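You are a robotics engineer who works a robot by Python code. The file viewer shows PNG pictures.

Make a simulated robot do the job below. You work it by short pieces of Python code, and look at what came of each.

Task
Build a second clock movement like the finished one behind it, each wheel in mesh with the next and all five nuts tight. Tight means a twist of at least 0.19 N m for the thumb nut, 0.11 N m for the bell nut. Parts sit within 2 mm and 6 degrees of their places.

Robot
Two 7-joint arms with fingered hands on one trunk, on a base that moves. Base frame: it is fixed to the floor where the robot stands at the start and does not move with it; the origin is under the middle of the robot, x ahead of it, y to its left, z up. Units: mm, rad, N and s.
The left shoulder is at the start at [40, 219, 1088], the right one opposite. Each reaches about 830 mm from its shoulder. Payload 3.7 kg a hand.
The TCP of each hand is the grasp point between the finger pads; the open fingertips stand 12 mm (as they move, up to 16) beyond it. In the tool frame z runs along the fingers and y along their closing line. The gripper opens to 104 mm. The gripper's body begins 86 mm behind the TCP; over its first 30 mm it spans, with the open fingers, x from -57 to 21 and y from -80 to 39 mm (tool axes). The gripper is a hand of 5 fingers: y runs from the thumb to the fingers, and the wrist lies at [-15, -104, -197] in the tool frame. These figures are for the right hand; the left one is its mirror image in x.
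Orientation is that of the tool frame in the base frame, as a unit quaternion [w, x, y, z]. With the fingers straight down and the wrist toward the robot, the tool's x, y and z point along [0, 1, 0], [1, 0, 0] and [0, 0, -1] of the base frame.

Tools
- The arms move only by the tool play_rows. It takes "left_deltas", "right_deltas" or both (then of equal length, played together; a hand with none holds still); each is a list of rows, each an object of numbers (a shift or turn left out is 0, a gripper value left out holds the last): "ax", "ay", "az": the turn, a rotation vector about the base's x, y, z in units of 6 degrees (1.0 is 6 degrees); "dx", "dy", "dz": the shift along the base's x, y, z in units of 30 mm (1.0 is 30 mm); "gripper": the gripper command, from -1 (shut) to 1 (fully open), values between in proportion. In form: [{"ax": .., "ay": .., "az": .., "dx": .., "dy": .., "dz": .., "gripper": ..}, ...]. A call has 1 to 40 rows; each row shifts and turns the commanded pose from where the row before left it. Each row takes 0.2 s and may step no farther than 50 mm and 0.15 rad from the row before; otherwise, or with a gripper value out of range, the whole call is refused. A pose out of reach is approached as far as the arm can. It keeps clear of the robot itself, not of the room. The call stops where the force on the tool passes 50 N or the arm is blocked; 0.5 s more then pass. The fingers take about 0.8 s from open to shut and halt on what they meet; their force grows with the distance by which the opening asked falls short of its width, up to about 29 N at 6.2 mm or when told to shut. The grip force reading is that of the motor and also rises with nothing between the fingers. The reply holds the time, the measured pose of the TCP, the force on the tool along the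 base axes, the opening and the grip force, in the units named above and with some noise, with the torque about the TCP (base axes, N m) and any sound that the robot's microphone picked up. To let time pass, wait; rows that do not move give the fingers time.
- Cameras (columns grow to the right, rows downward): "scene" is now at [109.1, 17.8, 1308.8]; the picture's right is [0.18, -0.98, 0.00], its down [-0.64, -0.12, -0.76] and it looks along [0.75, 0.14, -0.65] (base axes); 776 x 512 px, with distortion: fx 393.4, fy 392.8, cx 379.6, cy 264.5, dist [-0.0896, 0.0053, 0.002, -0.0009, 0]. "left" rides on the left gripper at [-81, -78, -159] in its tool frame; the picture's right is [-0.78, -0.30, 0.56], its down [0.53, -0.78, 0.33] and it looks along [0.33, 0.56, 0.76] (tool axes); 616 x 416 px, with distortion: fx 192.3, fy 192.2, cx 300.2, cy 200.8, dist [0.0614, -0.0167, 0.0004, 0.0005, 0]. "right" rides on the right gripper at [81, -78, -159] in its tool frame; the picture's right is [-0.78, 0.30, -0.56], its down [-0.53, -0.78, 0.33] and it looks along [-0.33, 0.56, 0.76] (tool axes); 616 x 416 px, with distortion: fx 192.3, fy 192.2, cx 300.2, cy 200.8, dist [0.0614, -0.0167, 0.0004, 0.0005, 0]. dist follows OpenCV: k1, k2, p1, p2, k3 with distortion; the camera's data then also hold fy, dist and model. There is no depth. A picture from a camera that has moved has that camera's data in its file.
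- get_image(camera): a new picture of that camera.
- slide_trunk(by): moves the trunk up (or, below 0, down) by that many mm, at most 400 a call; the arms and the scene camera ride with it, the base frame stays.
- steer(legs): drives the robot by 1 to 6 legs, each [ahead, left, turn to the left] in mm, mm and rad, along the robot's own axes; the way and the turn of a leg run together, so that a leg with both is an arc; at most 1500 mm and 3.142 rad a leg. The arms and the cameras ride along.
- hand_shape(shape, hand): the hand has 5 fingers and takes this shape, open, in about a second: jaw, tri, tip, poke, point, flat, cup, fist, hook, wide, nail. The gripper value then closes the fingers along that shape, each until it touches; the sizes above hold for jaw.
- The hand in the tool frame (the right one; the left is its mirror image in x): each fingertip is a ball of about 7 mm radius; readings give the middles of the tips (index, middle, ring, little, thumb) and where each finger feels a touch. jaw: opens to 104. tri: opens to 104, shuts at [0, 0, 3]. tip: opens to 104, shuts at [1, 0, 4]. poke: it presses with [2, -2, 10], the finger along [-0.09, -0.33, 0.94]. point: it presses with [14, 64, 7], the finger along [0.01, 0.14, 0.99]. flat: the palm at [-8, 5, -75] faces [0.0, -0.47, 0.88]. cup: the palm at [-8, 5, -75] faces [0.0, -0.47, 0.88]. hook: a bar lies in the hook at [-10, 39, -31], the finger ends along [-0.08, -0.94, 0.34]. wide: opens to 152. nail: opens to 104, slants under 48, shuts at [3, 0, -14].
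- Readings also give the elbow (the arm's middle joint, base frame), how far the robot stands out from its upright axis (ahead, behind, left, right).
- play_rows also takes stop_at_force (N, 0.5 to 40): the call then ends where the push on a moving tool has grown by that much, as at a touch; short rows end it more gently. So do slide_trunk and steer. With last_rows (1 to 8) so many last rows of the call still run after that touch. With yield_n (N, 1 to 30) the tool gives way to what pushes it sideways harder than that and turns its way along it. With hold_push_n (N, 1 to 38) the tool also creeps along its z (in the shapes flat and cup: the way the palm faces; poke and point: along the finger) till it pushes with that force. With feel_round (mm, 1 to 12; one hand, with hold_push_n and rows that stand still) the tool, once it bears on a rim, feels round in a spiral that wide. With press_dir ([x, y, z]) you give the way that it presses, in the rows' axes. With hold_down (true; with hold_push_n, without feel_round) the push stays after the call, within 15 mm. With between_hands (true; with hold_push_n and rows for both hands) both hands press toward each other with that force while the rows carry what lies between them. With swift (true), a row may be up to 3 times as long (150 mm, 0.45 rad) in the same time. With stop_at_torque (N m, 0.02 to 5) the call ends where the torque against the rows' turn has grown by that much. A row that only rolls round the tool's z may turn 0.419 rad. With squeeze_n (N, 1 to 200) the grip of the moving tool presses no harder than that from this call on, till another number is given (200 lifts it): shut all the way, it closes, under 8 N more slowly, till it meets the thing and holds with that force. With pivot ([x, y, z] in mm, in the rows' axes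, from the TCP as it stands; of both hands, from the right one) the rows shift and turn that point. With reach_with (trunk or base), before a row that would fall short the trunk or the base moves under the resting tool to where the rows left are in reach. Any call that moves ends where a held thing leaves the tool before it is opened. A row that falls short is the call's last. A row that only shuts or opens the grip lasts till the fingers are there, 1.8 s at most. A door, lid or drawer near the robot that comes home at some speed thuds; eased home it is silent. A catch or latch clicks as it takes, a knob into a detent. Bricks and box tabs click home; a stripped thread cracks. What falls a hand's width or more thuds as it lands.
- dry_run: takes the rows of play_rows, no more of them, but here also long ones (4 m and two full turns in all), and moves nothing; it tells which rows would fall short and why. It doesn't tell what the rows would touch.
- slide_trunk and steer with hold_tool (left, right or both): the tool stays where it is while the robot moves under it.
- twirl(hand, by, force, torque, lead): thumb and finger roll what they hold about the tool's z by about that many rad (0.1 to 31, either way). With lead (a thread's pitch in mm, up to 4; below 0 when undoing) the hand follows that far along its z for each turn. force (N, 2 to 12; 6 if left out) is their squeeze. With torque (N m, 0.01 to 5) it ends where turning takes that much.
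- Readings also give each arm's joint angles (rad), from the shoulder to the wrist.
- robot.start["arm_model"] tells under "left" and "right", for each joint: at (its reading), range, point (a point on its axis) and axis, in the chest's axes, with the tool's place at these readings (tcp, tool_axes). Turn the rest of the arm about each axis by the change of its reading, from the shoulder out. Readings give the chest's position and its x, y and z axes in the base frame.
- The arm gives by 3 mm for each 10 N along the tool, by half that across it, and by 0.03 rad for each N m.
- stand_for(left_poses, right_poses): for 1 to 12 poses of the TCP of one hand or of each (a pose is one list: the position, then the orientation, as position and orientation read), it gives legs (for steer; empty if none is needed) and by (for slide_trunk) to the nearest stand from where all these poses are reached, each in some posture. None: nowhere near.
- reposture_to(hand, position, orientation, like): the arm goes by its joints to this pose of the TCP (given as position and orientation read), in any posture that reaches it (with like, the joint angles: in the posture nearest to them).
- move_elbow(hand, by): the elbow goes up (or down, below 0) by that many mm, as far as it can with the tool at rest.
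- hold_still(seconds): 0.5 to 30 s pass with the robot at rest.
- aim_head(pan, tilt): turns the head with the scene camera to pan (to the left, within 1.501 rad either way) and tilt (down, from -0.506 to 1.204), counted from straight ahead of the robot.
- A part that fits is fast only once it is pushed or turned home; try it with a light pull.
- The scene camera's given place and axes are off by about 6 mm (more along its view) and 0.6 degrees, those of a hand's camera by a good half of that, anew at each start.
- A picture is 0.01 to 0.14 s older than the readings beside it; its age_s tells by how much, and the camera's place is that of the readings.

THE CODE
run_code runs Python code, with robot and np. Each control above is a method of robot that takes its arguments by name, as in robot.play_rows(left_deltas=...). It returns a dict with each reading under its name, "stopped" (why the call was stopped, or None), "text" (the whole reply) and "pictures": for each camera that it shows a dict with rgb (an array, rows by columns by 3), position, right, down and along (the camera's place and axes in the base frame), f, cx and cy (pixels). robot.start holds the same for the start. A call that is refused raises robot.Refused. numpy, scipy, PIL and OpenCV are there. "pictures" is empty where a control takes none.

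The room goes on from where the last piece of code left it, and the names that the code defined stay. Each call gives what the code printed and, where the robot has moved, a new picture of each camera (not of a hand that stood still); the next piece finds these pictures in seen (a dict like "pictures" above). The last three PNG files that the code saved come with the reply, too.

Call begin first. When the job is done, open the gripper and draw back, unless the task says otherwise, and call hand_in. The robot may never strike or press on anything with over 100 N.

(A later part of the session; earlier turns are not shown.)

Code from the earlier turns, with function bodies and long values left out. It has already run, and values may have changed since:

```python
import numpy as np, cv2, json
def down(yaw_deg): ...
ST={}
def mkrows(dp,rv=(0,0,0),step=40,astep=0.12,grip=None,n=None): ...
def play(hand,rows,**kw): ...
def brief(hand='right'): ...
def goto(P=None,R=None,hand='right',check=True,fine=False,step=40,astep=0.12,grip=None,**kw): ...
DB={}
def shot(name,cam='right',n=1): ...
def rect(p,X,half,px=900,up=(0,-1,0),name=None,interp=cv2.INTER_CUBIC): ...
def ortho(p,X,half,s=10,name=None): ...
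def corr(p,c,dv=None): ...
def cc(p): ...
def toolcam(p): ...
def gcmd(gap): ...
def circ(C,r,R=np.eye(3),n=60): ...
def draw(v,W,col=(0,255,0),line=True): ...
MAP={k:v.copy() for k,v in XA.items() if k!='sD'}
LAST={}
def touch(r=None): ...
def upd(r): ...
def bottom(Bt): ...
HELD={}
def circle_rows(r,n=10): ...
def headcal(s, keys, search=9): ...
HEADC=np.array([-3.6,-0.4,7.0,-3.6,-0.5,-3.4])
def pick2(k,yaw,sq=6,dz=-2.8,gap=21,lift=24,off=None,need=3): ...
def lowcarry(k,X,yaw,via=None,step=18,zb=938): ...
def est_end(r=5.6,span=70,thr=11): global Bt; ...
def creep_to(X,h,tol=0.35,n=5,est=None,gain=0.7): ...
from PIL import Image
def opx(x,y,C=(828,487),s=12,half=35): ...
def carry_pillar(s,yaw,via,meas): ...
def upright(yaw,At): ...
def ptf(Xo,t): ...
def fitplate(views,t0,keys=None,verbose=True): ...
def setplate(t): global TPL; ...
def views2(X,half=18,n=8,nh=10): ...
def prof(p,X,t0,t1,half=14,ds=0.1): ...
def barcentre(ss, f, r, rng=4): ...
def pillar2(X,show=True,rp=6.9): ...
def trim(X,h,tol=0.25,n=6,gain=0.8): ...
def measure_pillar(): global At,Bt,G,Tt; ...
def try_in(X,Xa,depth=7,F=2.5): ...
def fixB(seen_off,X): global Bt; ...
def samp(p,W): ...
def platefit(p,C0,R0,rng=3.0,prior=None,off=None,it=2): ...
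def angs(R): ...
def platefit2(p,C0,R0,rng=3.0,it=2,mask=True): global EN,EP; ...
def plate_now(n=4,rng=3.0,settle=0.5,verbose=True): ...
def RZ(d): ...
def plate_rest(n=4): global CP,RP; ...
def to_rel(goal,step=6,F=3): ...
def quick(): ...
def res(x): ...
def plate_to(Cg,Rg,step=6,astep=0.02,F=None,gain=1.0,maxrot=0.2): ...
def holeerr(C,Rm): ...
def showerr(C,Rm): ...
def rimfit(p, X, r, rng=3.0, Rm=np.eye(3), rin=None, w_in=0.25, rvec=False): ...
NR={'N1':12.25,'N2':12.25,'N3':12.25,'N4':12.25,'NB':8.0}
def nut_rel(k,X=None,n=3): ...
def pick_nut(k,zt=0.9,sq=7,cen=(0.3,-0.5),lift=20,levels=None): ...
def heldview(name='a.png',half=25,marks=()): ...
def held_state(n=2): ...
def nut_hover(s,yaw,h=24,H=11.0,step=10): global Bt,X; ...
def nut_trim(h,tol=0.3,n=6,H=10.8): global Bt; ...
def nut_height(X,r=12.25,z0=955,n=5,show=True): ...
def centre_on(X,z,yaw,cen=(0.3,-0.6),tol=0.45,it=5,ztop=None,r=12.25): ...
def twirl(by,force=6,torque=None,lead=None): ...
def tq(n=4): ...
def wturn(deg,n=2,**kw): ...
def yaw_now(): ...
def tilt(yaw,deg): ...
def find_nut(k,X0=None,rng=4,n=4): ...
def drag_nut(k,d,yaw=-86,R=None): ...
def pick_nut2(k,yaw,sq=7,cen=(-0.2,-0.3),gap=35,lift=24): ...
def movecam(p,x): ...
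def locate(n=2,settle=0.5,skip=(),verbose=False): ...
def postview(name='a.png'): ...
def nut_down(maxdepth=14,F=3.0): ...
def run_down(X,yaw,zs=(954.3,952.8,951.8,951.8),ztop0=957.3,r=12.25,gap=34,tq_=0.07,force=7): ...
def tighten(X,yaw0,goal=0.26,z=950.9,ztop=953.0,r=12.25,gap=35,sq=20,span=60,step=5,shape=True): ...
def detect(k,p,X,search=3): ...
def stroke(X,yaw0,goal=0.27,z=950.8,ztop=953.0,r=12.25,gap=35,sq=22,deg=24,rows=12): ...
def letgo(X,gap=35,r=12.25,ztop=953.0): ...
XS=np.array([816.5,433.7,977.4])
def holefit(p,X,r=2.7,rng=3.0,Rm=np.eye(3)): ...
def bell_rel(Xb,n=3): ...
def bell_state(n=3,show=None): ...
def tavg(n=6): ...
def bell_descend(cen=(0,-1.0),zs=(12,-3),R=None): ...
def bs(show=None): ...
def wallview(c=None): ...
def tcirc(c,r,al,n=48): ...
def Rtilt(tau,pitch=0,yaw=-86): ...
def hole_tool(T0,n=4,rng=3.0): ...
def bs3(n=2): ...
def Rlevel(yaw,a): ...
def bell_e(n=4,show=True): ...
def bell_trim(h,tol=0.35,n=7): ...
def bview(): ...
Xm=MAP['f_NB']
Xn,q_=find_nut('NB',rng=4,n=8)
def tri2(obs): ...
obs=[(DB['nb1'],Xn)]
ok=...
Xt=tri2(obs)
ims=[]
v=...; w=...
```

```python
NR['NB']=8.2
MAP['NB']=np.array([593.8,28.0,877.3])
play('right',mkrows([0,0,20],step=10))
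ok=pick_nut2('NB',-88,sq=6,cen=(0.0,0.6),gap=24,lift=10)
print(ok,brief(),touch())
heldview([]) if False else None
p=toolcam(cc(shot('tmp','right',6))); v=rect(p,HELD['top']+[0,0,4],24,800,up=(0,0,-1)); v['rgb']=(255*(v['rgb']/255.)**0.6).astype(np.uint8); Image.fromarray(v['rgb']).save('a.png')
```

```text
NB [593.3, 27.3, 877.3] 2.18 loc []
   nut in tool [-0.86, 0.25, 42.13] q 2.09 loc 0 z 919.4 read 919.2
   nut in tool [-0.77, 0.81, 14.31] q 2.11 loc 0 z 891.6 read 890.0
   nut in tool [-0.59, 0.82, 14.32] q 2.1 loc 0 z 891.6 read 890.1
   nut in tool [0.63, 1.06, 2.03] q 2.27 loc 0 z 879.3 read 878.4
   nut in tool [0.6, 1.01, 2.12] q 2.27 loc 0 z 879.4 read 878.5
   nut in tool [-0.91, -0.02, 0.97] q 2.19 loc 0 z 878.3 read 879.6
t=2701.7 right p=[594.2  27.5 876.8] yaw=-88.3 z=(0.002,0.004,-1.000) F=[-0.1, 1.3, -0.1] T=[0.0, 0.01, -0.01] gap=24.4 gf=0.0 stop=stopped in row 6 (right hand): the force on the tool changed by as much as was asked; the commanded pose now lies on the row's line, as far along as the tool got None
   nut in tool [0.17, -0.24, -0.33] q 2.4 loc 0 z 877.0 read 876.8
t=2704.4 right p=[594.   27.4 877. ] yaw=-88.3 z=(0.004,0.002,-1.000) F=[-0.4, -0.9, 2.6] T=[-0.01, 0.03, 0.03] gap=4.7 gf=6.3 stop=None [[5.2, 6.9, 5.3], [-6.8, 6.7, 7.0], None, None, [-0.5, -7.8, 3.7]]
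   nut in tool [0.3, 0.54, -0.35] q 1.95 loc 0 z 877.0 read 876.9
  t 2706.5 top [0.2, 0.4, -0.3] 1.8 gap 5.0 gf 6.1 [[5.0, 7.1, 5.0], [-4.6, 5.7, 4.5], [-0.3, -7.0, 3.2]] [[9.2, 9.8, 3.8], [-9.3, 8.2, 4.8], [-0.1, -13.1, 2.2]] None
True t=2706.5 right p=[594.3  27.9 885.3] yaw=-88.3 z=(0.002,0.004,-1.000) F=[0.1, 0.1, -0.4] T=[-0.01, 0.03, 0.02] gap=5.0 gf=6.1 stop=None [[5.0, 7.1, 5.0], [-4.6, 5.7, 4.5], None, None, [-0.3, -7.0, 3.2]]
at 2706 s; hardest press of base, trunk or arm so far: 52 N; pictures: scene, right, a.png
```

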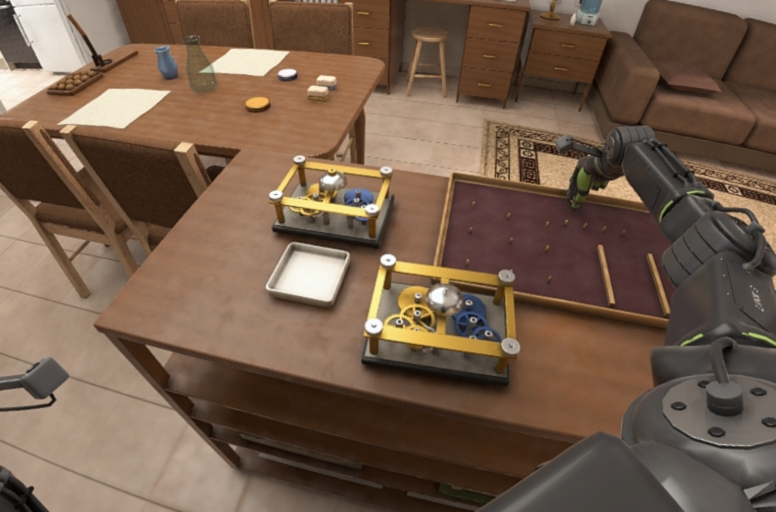

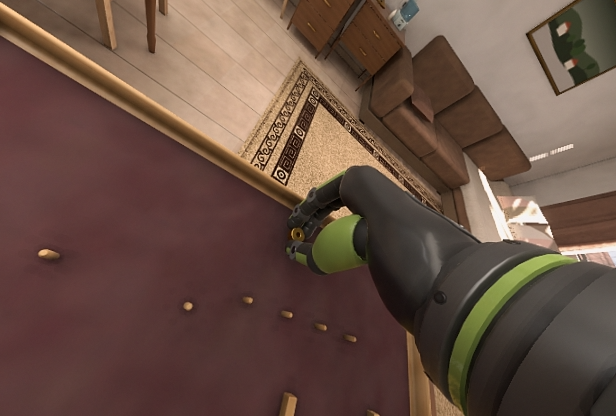

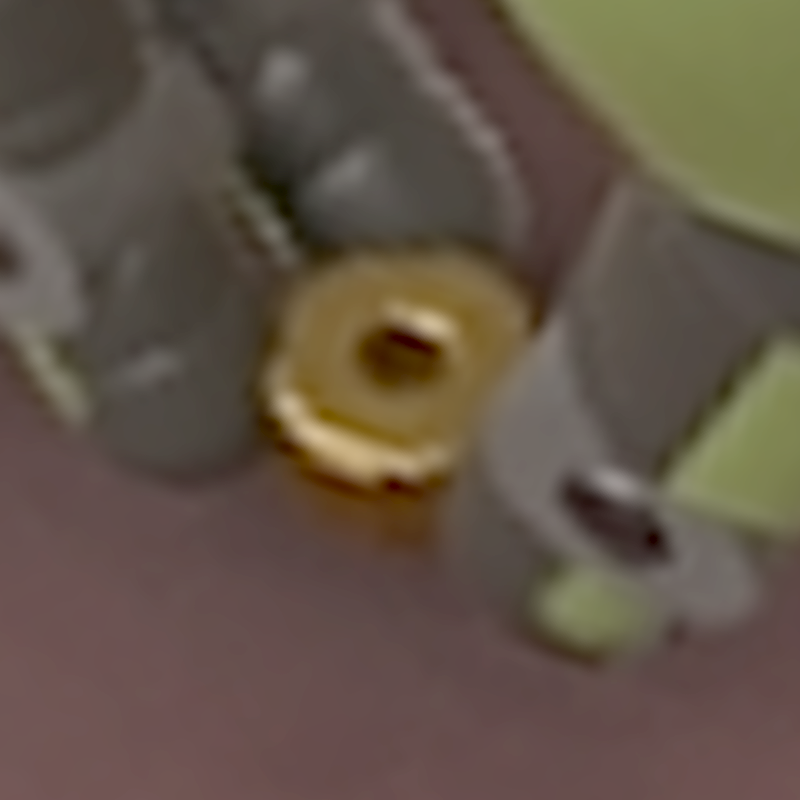

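```python
def hs():
    T=held_state(3); tc=[t for t in (touch() or []) if t]
    return len(tc)==3 and np.linalg.norm(T-HELD['top'])<2.5
ok=goto([597,40,900],down(-88),step=5) and hs()
ok=ok and goto([680,140,900],down(-60),step=11,astep=0.06) and hs()
ok=ok and goto([780,240,900],down(-15),step=11,astep=0.06) and hs()
ok=ok and goto([805,280,905],down(14),step=8,astep=0.06) and hs()
print(ok,brief())
p=toolcam(cc(shot('tmp','right',6))); v=rect(p,HELD['top']+[0,0,4],24,800,up=(0,0,-1)); v['rgb']=(255*(v['rgb']/255.)**0.6).astype(np.uint8)
draw(v,circ(HELD['top'],8.2)); draw(v,circ(HELD['top']+[0,0,10.5],8.2),(255,0,0)); Image.fromarray(v['rgb']).save('a.png')
```

```text
t 2707.8 top [0.2, 0.5, -0.3] 1.8 gap 5.0 gf 6.0 [[4.6, 6.7, 4.5], [-5.4, 6.2, 3.7], [0.4, -6.6, 2.9]] [[9.2, 9.8, 3.8], [-9.3, 8.2, 4.8], [-0.1, -13.1, 2.2]] None
  t 2710.6 top [0.2, 0.7, -0.3] 1.8 gap 5.0 gf 6.4 [[5.3, 7.5, 3.7], [-5.4, 6.4, 4.8], [0.3, -6.5, 2.6]] [[9.2, 9.8, 3.8], [-9.3, 8.2, 4.8], [-0.1, -13.1, 2.2]] None
  t 2714.4 top [-0.5, 0.8, -0.3] 2.0 gap 5.5 gf 5.8 [[4.7, 7.2, 4.8], [-5.5, 4.9, 4.1], [-1.3, -7.3, 2.9]] [[9.2, 9.8, 3.8], [-9.3, 8.2, 4.8], [-1.7, -13.3, 3.6]] None
  t 2716.7 top [-0.5, 0.2, -0.3] 2.0 gap 5.6 gf 6.1 [[5.5, 6.6, 3.7], [-5.3, 5.4, 4.1], [-1.0, -7.4, 1.9]] [[8.4, 8.5, 4.1], [-7.5, 9.6, 4.7], [-1.2, -14.2, 2.8]] None
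True t=2716.7 right p=[803.8 281.1 906.2] yaw=13.7 z=(0.006,-0.002,-1.000) F=[0.0, -0.6, -0.9] T=[0.0, 0.02, -0.03] gap=5.6 gf=6.1 stop=None
at 2717 s; hardest press of base, trunk or arm so far: 52 N; pictures: scene, right, a.png
```

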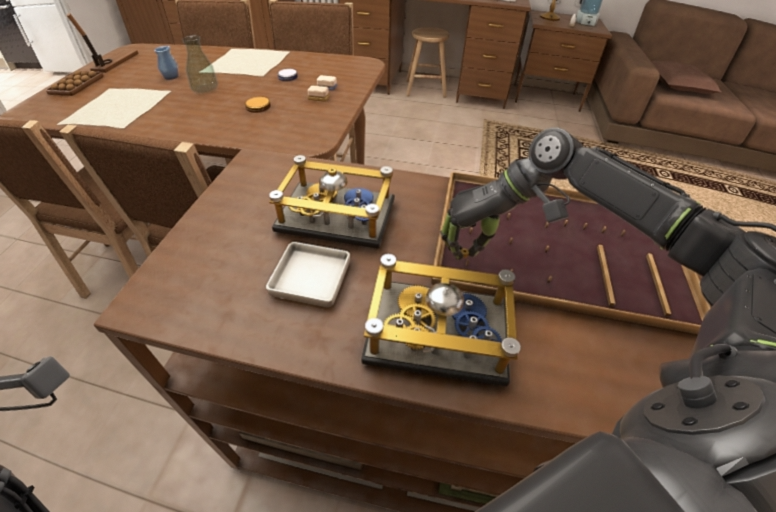

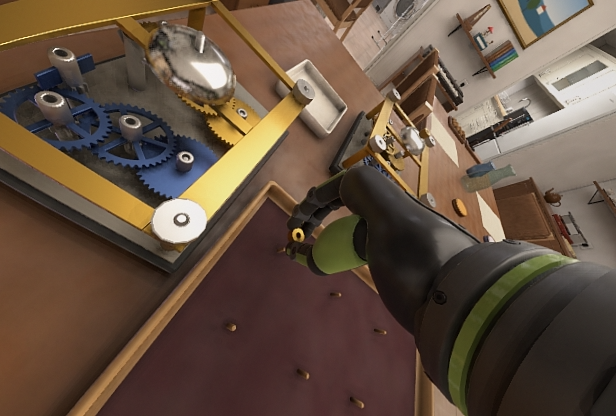

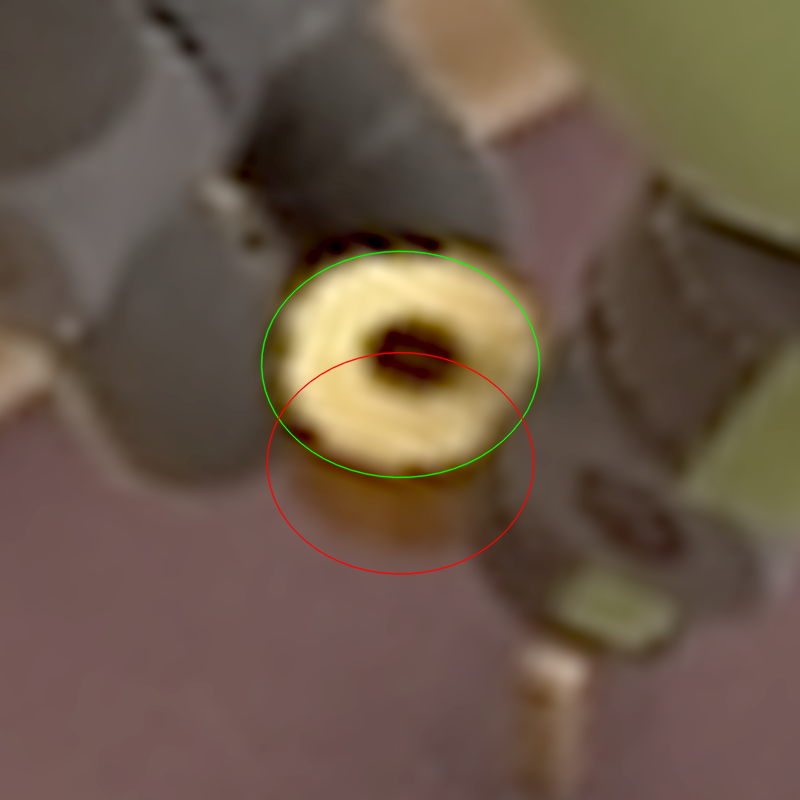

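```python
locate(n=8,verbose=True)
w=rect(LAST['p'],XS-[0,0,14],34,900,up=(0,0,1)); draw(w,circ(XS,1.5),(255,0,0)); draw(w,circ(np.r_[XS[:2],968.0],2.25),(0,255,0)); draw(w,circ(np.r_[XS[:2],948.3],26.7),(0,255,0))
Image.fromarray(w['rgb']).save('b.png')
HELD['top']=held_state(3)
ok=goto([808,295,1008],down(14),step=10) and hs()
if ok:
    nut_hover(XS,14,h=20,H=10.5,step=10); print(brief())
```

```text
loc [804.6 279.6 905.1] read [803.8 280.8 906.1] cam [805.3 279.6 904.9] n 3 rms 0.29
loc2 [804.7 279.9 904.3] ['a_B2', 'f_N3', 'a_B3', 'r_C'] 0.32
  t 2717.2 top [-0.7, 0.2, -0.3] 2.0 gap 6.0 gf 5.8 [[4.9, 6.2, 3.9], [-5.3, 6.3, 4.4], [-0.1, -8.4, 2.4]] [[8.1, 9.8, 4.6], [-7.5, 9.6, 4.7], [-1.2, -14.2, 2.8]] None
  t 2719.7 top [-0.4, 0.7, -0.3] 1.9 gap 5.3 gf 6.0 [[4.6, 7.4, 3.8], [-4.9, 5.9, 3.7], [-0.2, -8.5, 2.9]] [[8.7, 9.8, 4.7], [-8.5, 9.4, 4.3], [0.1, -11.9, 2.5]] None
loc [ 817.8  434.8 1006.6] read [ 816.3  433.4 1006.5] cam [ 819.   433.8 1007. ] n 6 rms 0.20
top [-0.3  0.2 -0.3] 1.59 [[6.8, 5.8, 4.1], [-5.8, 4.2, 3.9], None, None, [-0.4, -7.5, 3.4]] ['a_B2', 'a_G3', 'a_B3', 'a_G4', 'a_FLY', 'r_C']
t=2723.6 right p=[ 816.3  433.4 1006.5] yaw=14.2 z=(-0.004,0.001,-1.000) F=[0.1, 0.4, -0.5] T=[-0.03, 0.0, 0.0] gap=3.4 gf=5.9 stop=None
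at 2724 s; hardest press of base, trunk or arm so far: 52 N; pictures: scene, right, b.png, a.png
```

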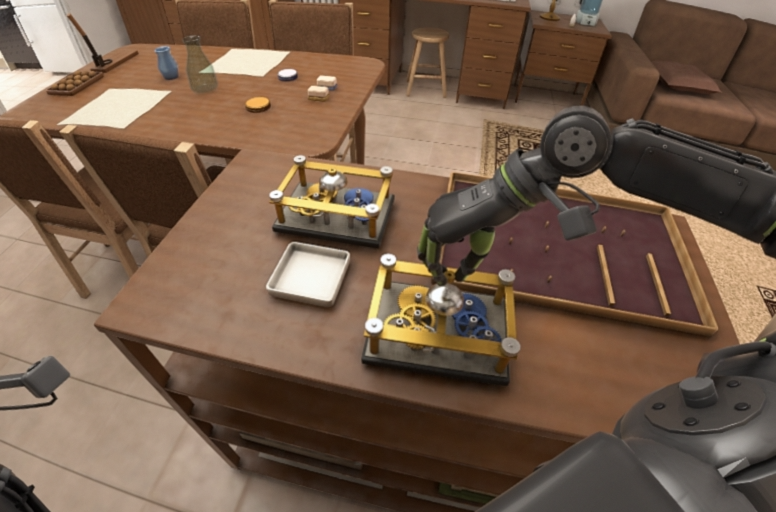

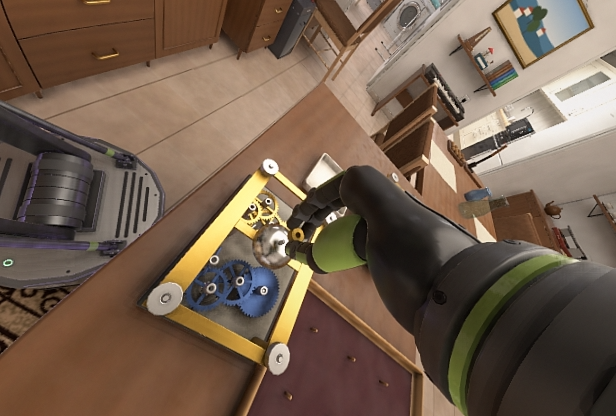

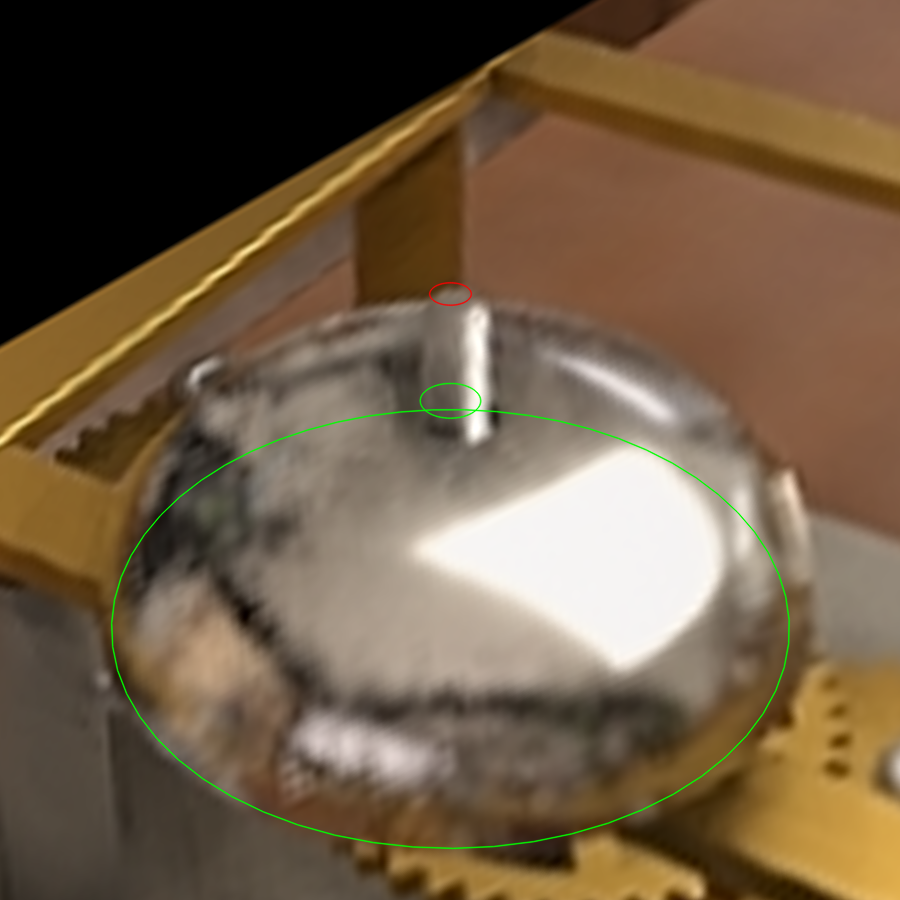

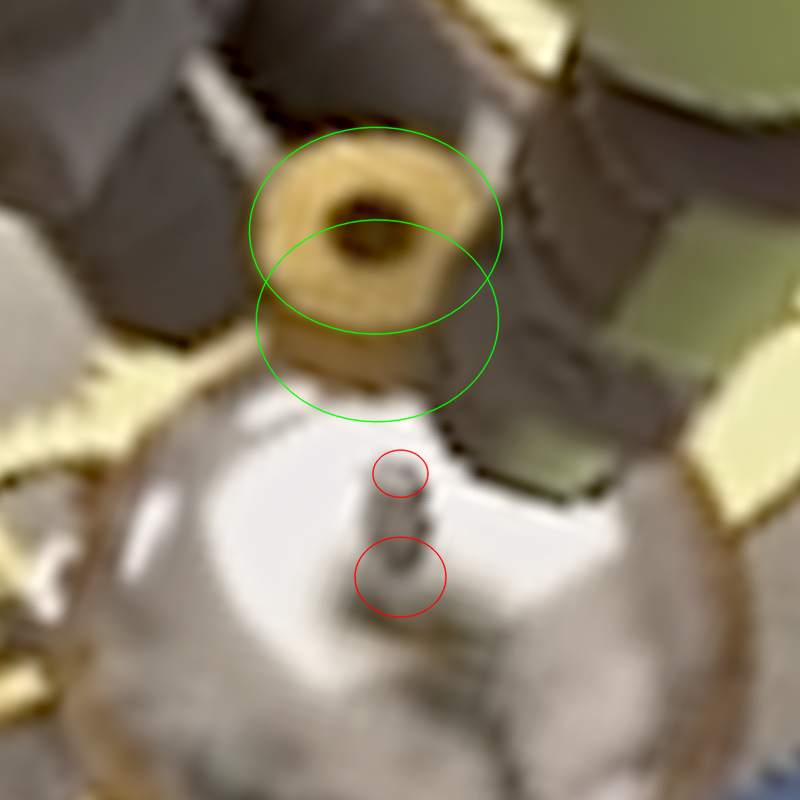

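```python
HELD['top']=np.array([0.2,-0.3,-1.3]); HELD['top']=held_state(4); Bt=HELD['top']+[0,0,12.6]
X=XS.copy()
ok=nut_trim(1.8,tol=0.35,n=8,H=12.6); print(ok,brief(),touch())
def nbview():
    locate(n=6); v=rect(LAST['p'],XS+[0,0,3],20,800,up=(0,0,1)); v['rgb']=(255*(v['rgb']/255.)**0.75).astype(np.uint8)
    s=corr(shot('tmp2','scene',8),np.zeros(6),HEADC); w=rect(s,XS,30,800,up=(0,0,1))
    draw(v,circ(XS,1.5),(255,0,0)); draw(v,circ(np.r_[XS[:2],966.3],2.3),(255,0,0)); draw(v,circ(bottom(Bt)+[0,0,12.6],8.2))
    Image.fromarray(np.hstack([v['rgb'],w['rgb']])).save('a.png'); print('   e',np.round(bottom(Bt)-XS,2).tolist())
nbview()
```

```text
t 2723.6 top [0.3, -0.3, -1.3] 1.7 gap 3.4 gf 5.9 [[6.8, 5.8, 4.1], [-5.8, 4.2, 3.9], [-0.4, -7.5, 3.4]] [[9.7, 10.4, 4.0], [-8.5, 9.4, 4.3], [-0.5, -13.4, 3.6]] None
   trim [0.99, 1.23, 16.17] [0.2, -0.3, -1.3] 1.4 6
   trim [-0.23, -0.03, 0.23] [0.3, -0.3, -1.3] 1.4 6
True t=2725.7 right p=[815.9 432.6 990.7] yaw=14.2 z=(-0.004,0.001,-1.000) F=[0.0, 0.3, -0.5] T=[0.0, -0.06, -0.02] gap=3.4 gf=5.5 stop=None [[6.7, 5.8, 3.8], [-5.4, 5.0, 3.5], None, None, [0.0, -8.2, 3.6]]
   e [-0.2, -0.06, 2.01]
at 2726 s; hardest press of base, trunk or arm so far: 52 N; pictures: scene, right, a.png
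```

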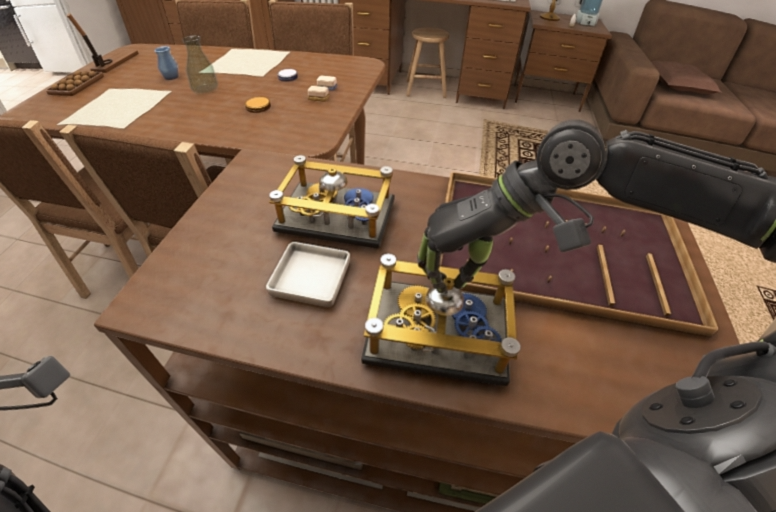

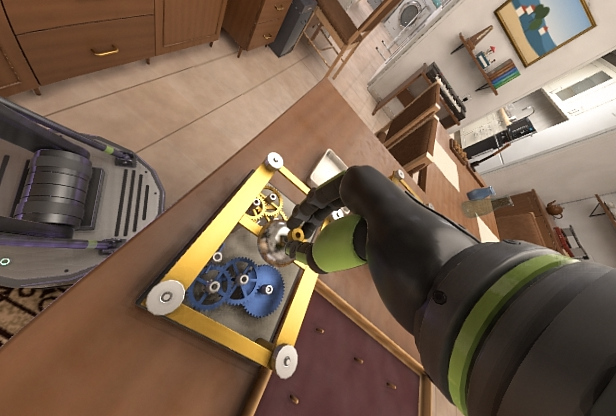

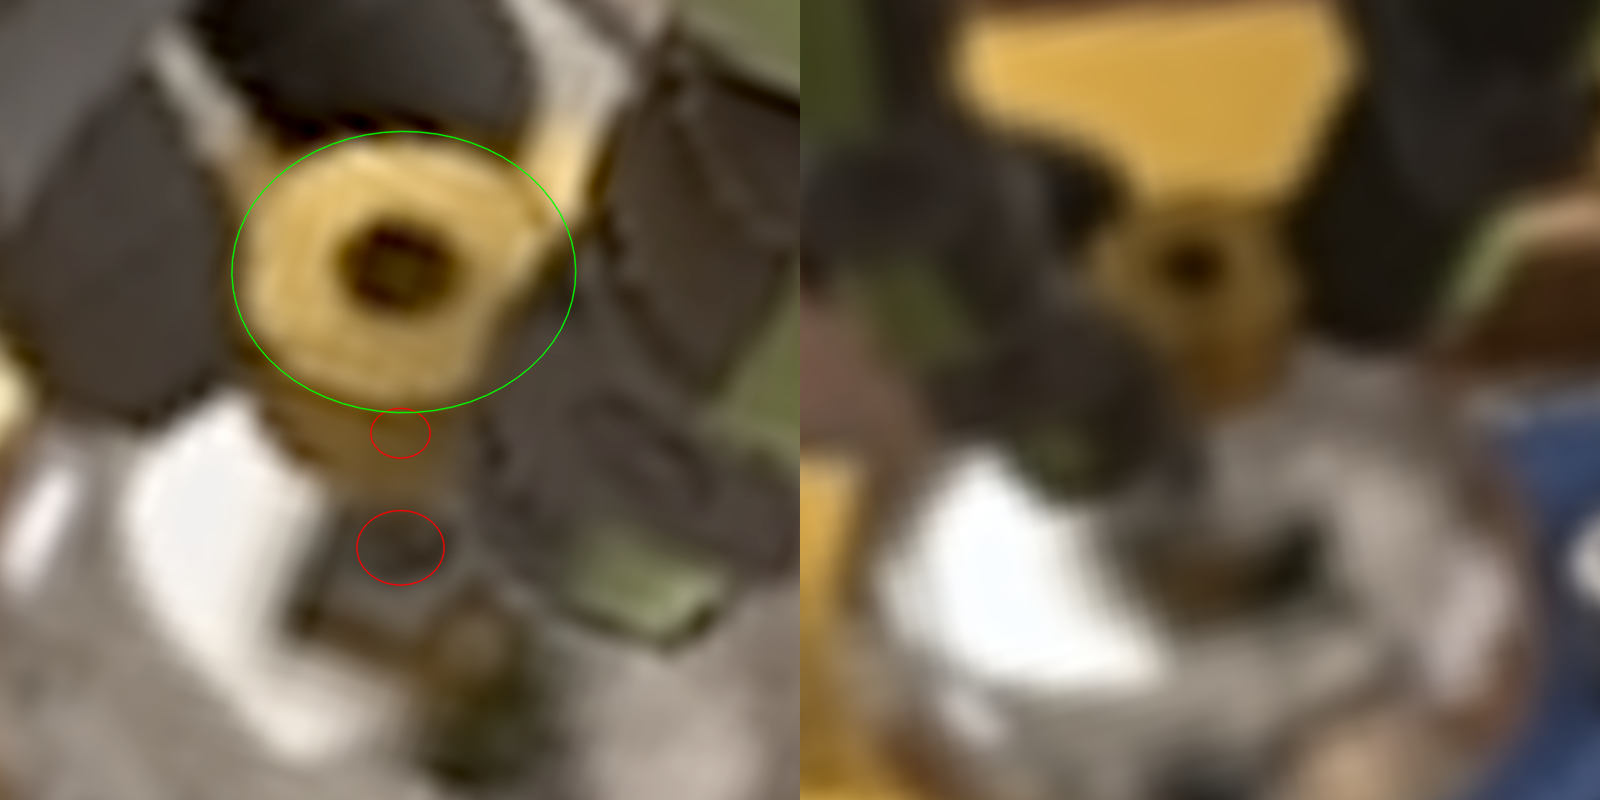

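```python
play('right',mkrows([0,0,-7],n=10),stop_at_force=2.0); print(brief(),touch())
upd(robot.hold_still(seconds=0.5)); print(ST['right_mean force']); held_state(3); nbview()
```

```text
t=2728.6 right p=[817.  434.2 983.9] yaw=14.2 z=(-0.003,-0.000,-1.000) F=[0.7, -0.6, 1.6] T=[-0.03, 0.0, -0.03] gap=3.7 gf=4.0 stop=None [[6.2, 6.5, 3.4], [-6.2, 5.3, 4.5], None, None, [-0.3, -5.5, 2.8]]
[-0.64, -0.05, 1.32]
  t 2729.1 top [-0.4, 2.9, -1.3] 1.4 gap 3.7 gf 3.9 [[6.7, 5.9, 3.2], [-6.3, 4.5, 4.8], [-0.4, -5.3, 2.7]] [[9.4, 7.4, 4.2], [-8.4, 5.9, 3.2], [0.4, -9.0, 2.2]] None
   e [0.64, 1.21, -3.54]
at 2730 s; hardest press of base, trunk or arm so far: 52 N; pictures: scene, right, a.png
```

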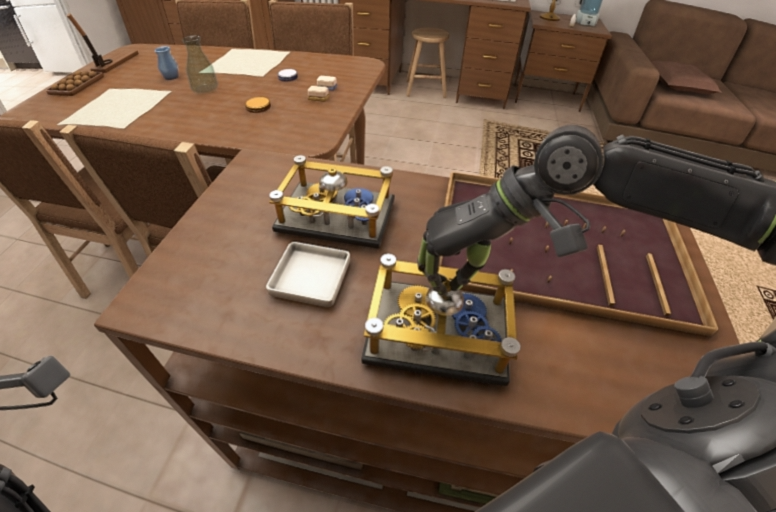

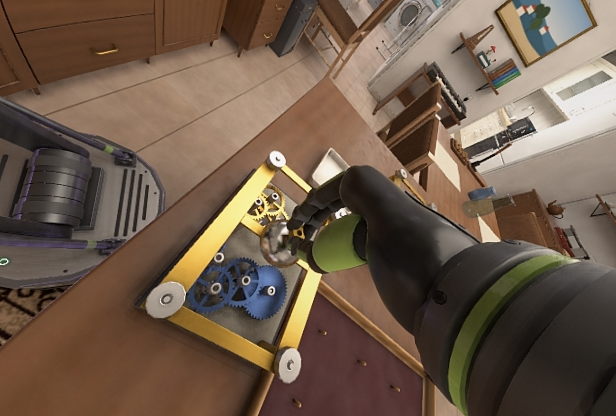

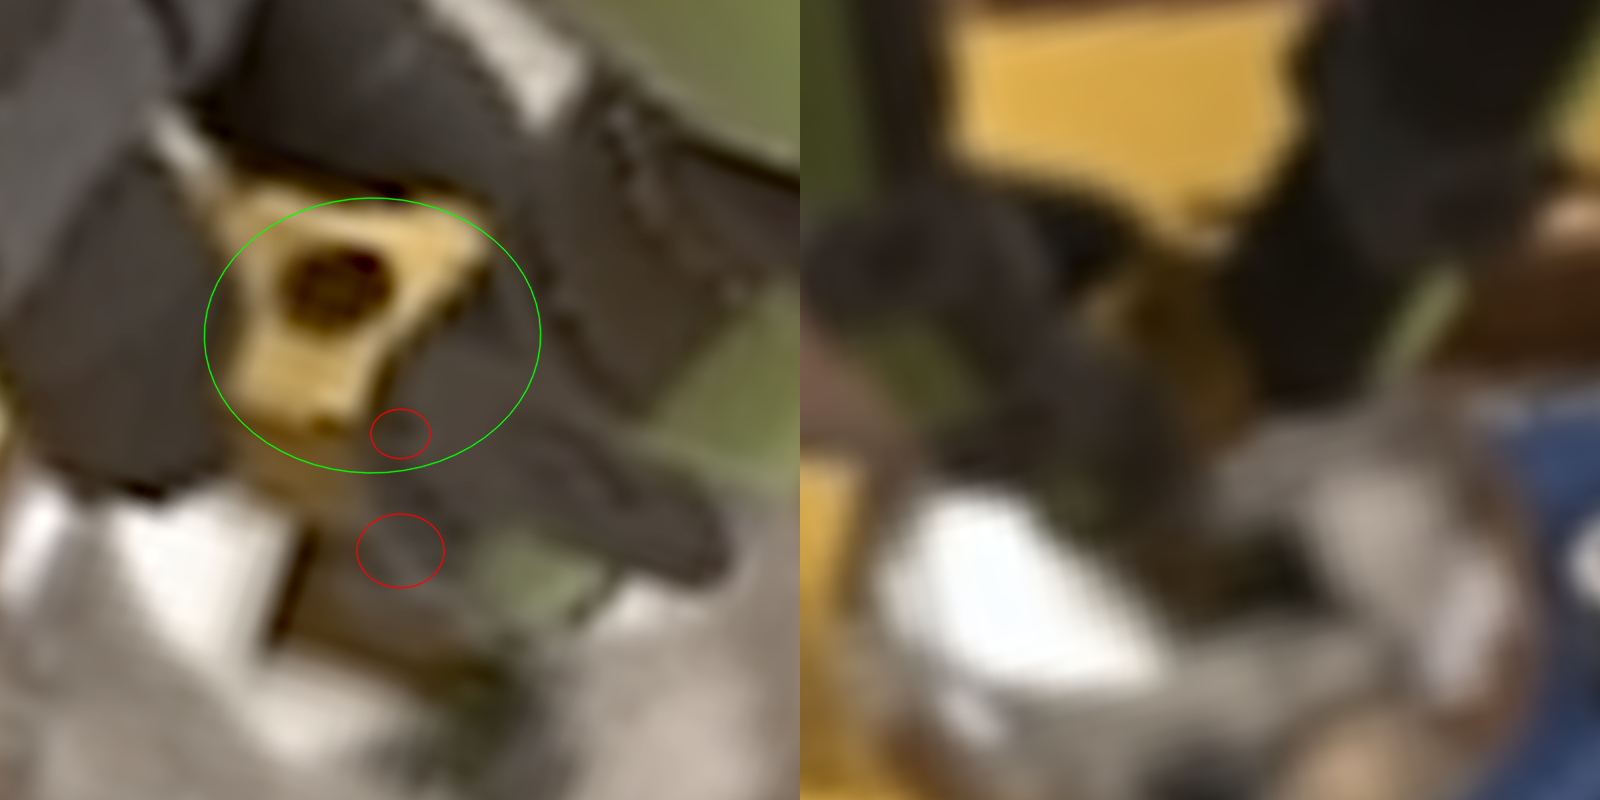

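```python
play('right',mkrows([0,0,4],n=4)); print(brief()); tavg(4)
p=toolcam(cc(shot('tmp','right',8)))
for z_ in (-3,-5,-7):
    print(holefit(p,np.array([0.4,1.6,z_]),r=2.7,rng=4))
v=rect(p,np.array([0,1,0.]),22,800,up=(0,0,-1)); v['rgb']=(255*(v['rgb']/255.)**0.65).astype(np.uint8)
s=corr(shot('tmp2','scene',10),np.zeros(6),HEADC); w=rect(s,XS+[0,0,6],30,800,up=(0,0,1)); w['rgb']=(255*(w['rgb']/255.)**0.65).astype(np.uint8)
Image.fromarray(np.hstack([v['rgb'],w['rgb']])).save('a.png')
```

```text
t=2730.9 right p=[816.8 434.1 987.8] yaw=14.2 z=(-0.004,0.001,-1.000) F=[-0.7, 0.2, 0.3] T=[-0.02, 0.03, 0.01] gap=3.4 gf=5.3 stop=None
  z 987.6 gap 1.4 gf 5.4 F [-0.1, -0.1, -0.3] 
     idx c[8.9, 7.6, 3.9] d[-2.0, -1.1, -0.1] |2.2| ang -2 n4
     mid c[-9.1, 4.5, 3.2] d[2.4, -0.2, 2.6] |3.6| ang 48 n4
     thb c[0.2, -9.0, 2.6] d[-0.4, 3.1, 0.5] |3.1| ang 8 n4
(array([ 0.6,  1.8, -3. ]), 0.9575451612472534)
(array([ 1.6,  0.8, -5. ]), 0.9553554058074951)
(array([ 2.8, -0.2, -7. ]), 0.9502134323120117)
at 2733 s; hardest press of base, trunk or arm so far: 52 N; pictures: scene, a.png
```

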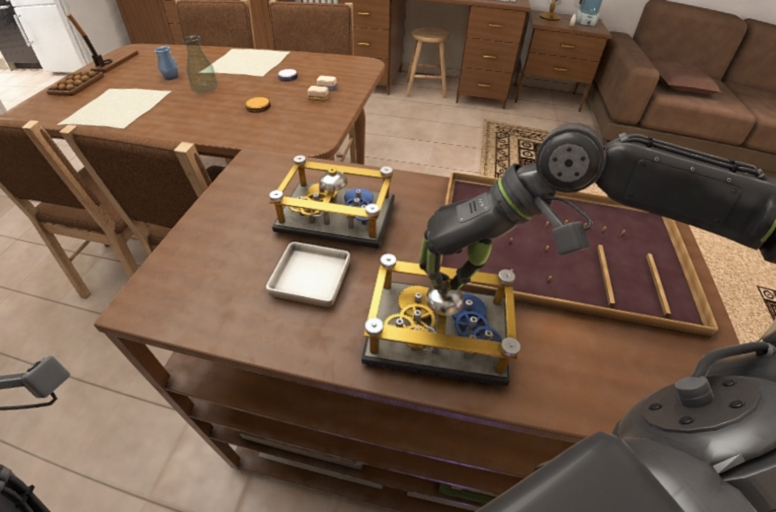

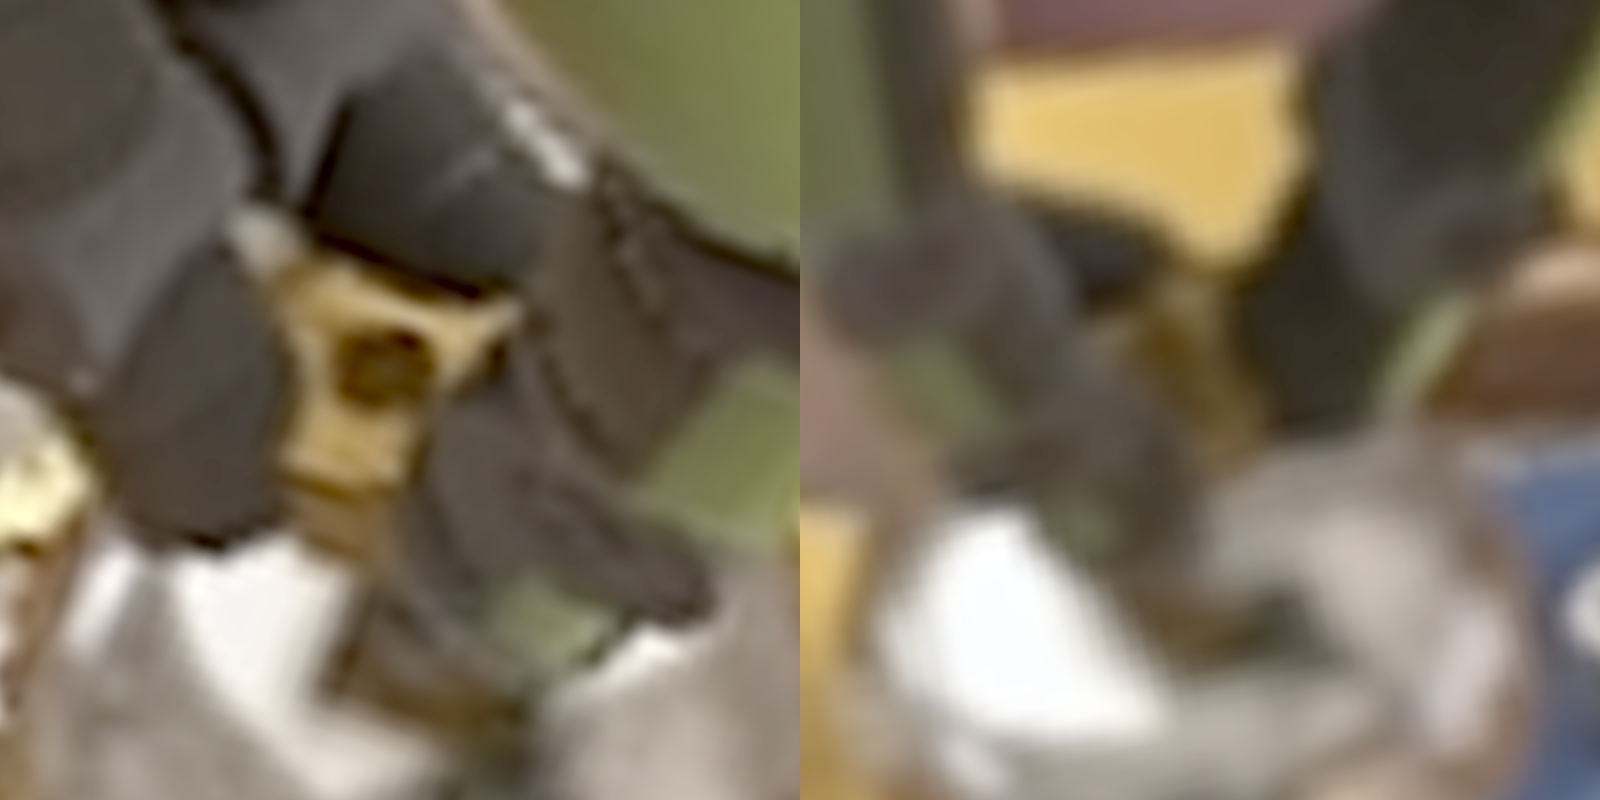

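```python
HELD['top']=np.array([0.6,1.8,-3.0])
def nb_e(n=3):
    global Bt
    locate(n=n)
    Tt,q_=holefit(toolcam(LAST['p']),HELD['top'],r=2.7,rng=2.5)
    Bt=Tt+[0,0,12.6]; e=bottom(Bt)-XS
    print('   top',np.round(Tt,1).tolist(),round(q_,2),'e',np.round(e,2).tolist(),len(LAST['ob']),'gap',ST['right_finger_gap'],ST['right_finger_force'],ST['right_mean force'],[ST['right_fingertips'][j] for j in (0,1,4)])
    return e
def nb_trim(h,tol=0.35,n=6):
    for i in range(n):
        e=nb_e(); e[2]-=h
        if np.abs(e[:2]).max()<tol and abs(e[2])<0.8: return True
        d=-0.8*e
        if abs(e[2])<0.5: d[2]=0
        play('right',mkrows(d,n=1),stop_at_force=2)
    return False
ok=nb_trim(1.2); print(ok)
if ok:
    play('right',mkrows([0,0,-3.5],n=2),stop_at_force=1.5); print(brief(),touch())
    e=nb_e()
nbview()
```

```text
top [0.9, 1.9, -3.0] 0.97 e [1.72, 2.08, 0.53] 6 gap 1.3 5.0 [-0.3, 0.11, -0.25] [[8.8, 8.1, 3.7], [-8.9, 5.2, 3.4], [0.6, -8.2, 2.6]]
   top [0.9, 1.9, -3.0] 0.97 e [1.02, 0.8, 0.95] 6 gap 1.3 5.3 [0.2, 0.05, 0.12] [[8.8, 8.1, 3.7], [-8.9, 5.2, 3.4], [0.6, -8.2, 2.6]]
   top [0.9, 1.9, -3.0] 0.98 e [0.06, -0.27, 0.99] 6 gap 1.3 5.3 [-0.09, 0.07, 0.4] [[8.8, 8.1, 3.7], [-8.9, 5.2, 3.4], [0.6, -8.2, 2.6]]
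True
t=2737.0 right p=[813.4 431.7 986.1] yaw=14.2 z=(-0.003,-0.000,-1.000) F=[0.3, 0.2, 0.1] T=[0.0, -0.01, 0.01] gap=1.7 gf=5.1 stop=stopped in row 2 (right hand): the force on the tool changed by as much as was asked; the commanded pose now lies on the row's line, as far along as the tool got [[6.6, 7.5, 3.7], [-5.9, 5.1, 4.6], None, None, [-0.6, -5.1, 2.8]]
   top [0.7, 2.7, -3.0] 1.02 e [0.17, 0.34, -1.73] 6 gap 1.7 4.0 [-0.09, 0.15, -0.08] [[8.8, 8.1, 3.7], [-9.2, 3.7, 3.6], [0.0, -8.1, 1.9]]
   e [0.23, 0.37, -1.66]
at 2738 s; hardest press of base, trunk or arm so far: 52 N; pictures: scene, a.png
```

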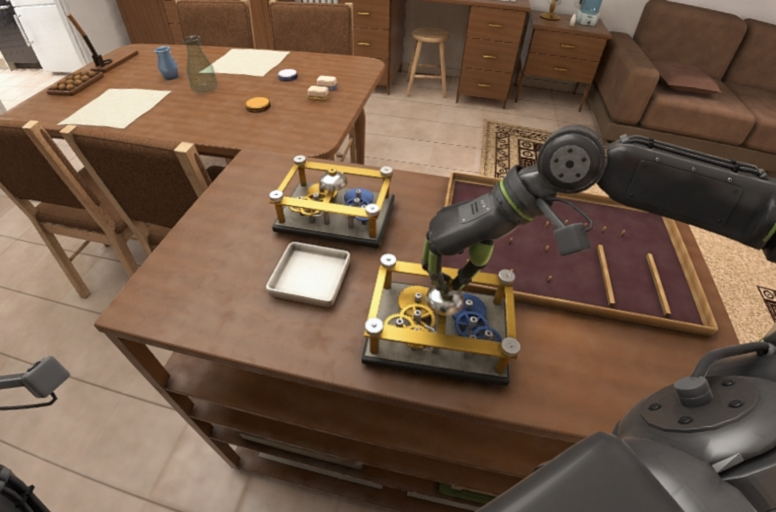

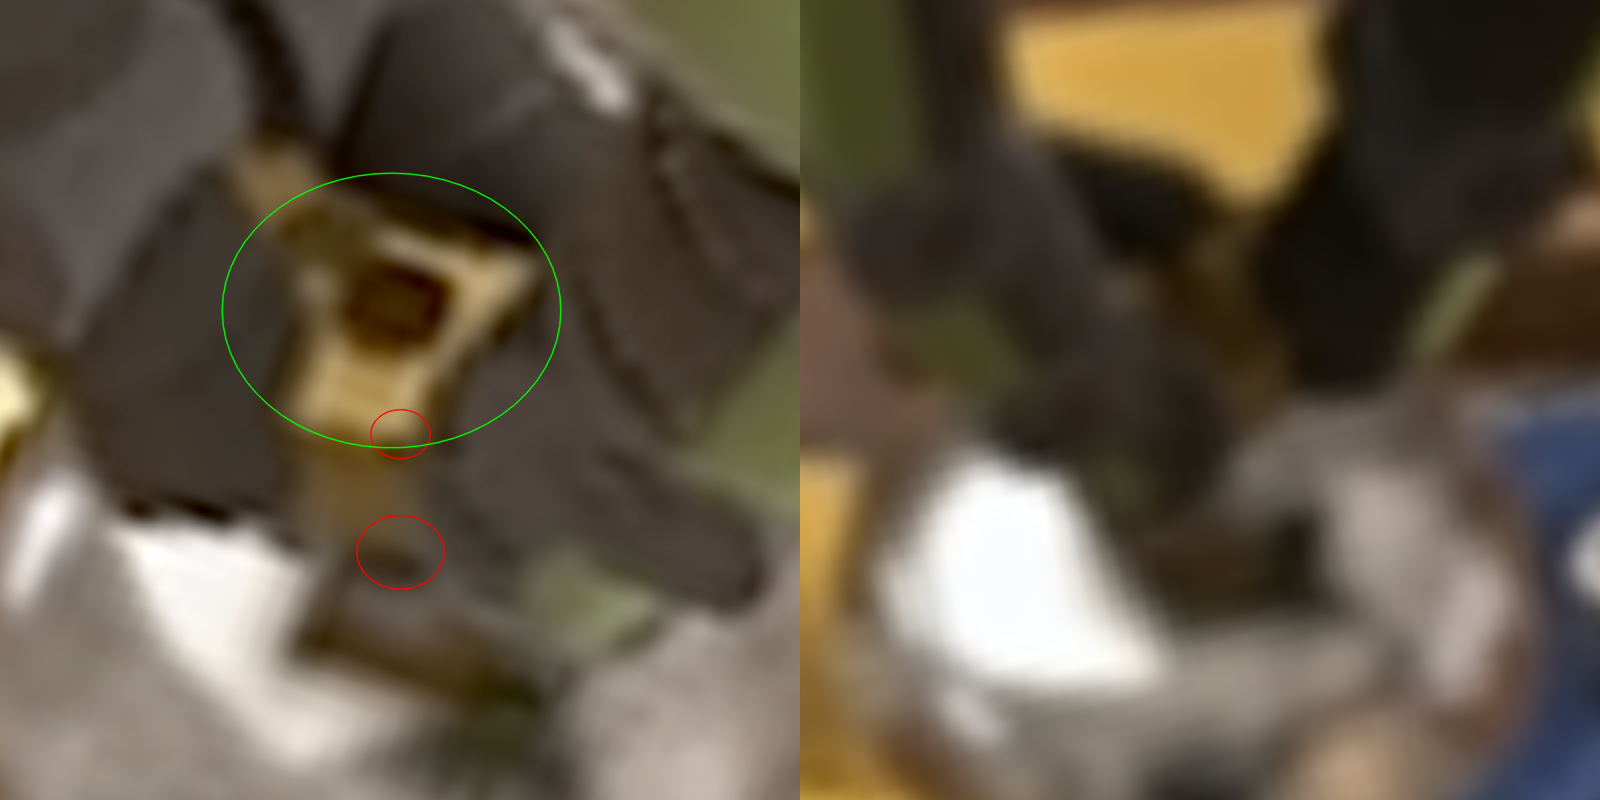

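```python
HELD['top']=np.array([0.7,2.5,-3.0])
for i in range(5):
    play('right',mkrows([0,0,-1.2],n=1)); upd(robot.hold_still(seconds=0.8)); F1=np.array(ST['right_mean force'])
    e=nb_e(); F=(F1+np.array(ST['right_mean force']))/2; print('  F',np.round(F,2),ST['right_position'],[t for t in (touch() or []) if t])
    if F[2]>0.9: break
nbview()
```

```text
top [0.6, 2.8, -3.0] 1.02 e [-0.07, -0.35, -1.72] 6 gap 1.1 4.6 [0.48, 0.37, -0.14] [[8.8, 8.1, 3.7], [-9.2, 3.7, 3.6], [-0.5, -7.7, 2.6]]
  F [ 0.2  0.3 -0.1] [812.9, 431.3, 986.1] [[8.7, 6.5, 4.6], [-7.6, 4.0, 4.7], [1.2, -5.5, 2.3]]
   top [0.6, 2.6, -3.0] 1.0 e [0.28, -0.46, -2.03] 6 gap 1.1 4.4 [0.3, 0.55, 0.49] [[8.8, 8.1, 3.7], [-9.2, 3.7, 3.6], [-0.5, -7.7, 2.6]]
  F [0.3 0.6 0.6] [812.6, 429.8, 983.6] [[7.8, 7.4, 4.5], [-7.0, 4.4, 4.1], [1.0, -4.9, 3.5]]
   top [1.0, 3.2, -3.0] 0.83 e [1.11, -0.1, -3.58] 6 gap 0.0 4.5 [0.05, 0.73, -0.16] [[8.8, 8.1, 3.7], [-9.2, 3.7, 3.6], [0.6, -7.8, 3.6]]
  F [0.1 0.8 0.1] [813.8, 430.8, 982.9] [[8.1, 7.2, 4.1], [-5.3, 4.9, 5.3], [1.2, -5.0, 3.6]]
   top [0.8, 3.4, -3.0] 0.86 e [1.23, 0.08, -5.37] 6 gap 0.8 4.2 [0.25, 0.29, -0.64] [[10.6, 8.4, 4.7], [-9.2, 3.7, 3.6], [0.0, -6.3, 1.0]]
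  F [ 0.3  0.2 -0.3] [815.1, 430.6, 982.9] [[8.1, 6.7, 3.9], [-6.2, 5.7, 6.7], [0.4, -5.8, 1.0]]
   top [0.8, 3.6, -3.0] 0.93 e [1.13, -0.07, -6.14] 6 gap 0.8 4.0 [0.79, 1.01, 0.03] [[10.6, 8.4, 4.7], [-9.2, 3.7, 3.6], [0.0, -6.3, 1.0]]
  F [0.8 0.9 0.2] [813.9, 430.3, 981.1] [[7.7, 6.5, 4.2], [-6.1, 6.3, 5.2], [1.3, -3.7, 2.2]]
   e [1.14, -0.07, -6.14]
at 2747 s; hardest press of base, trunk or arm so far: 52 N; pictures: scene, right, a.png
```

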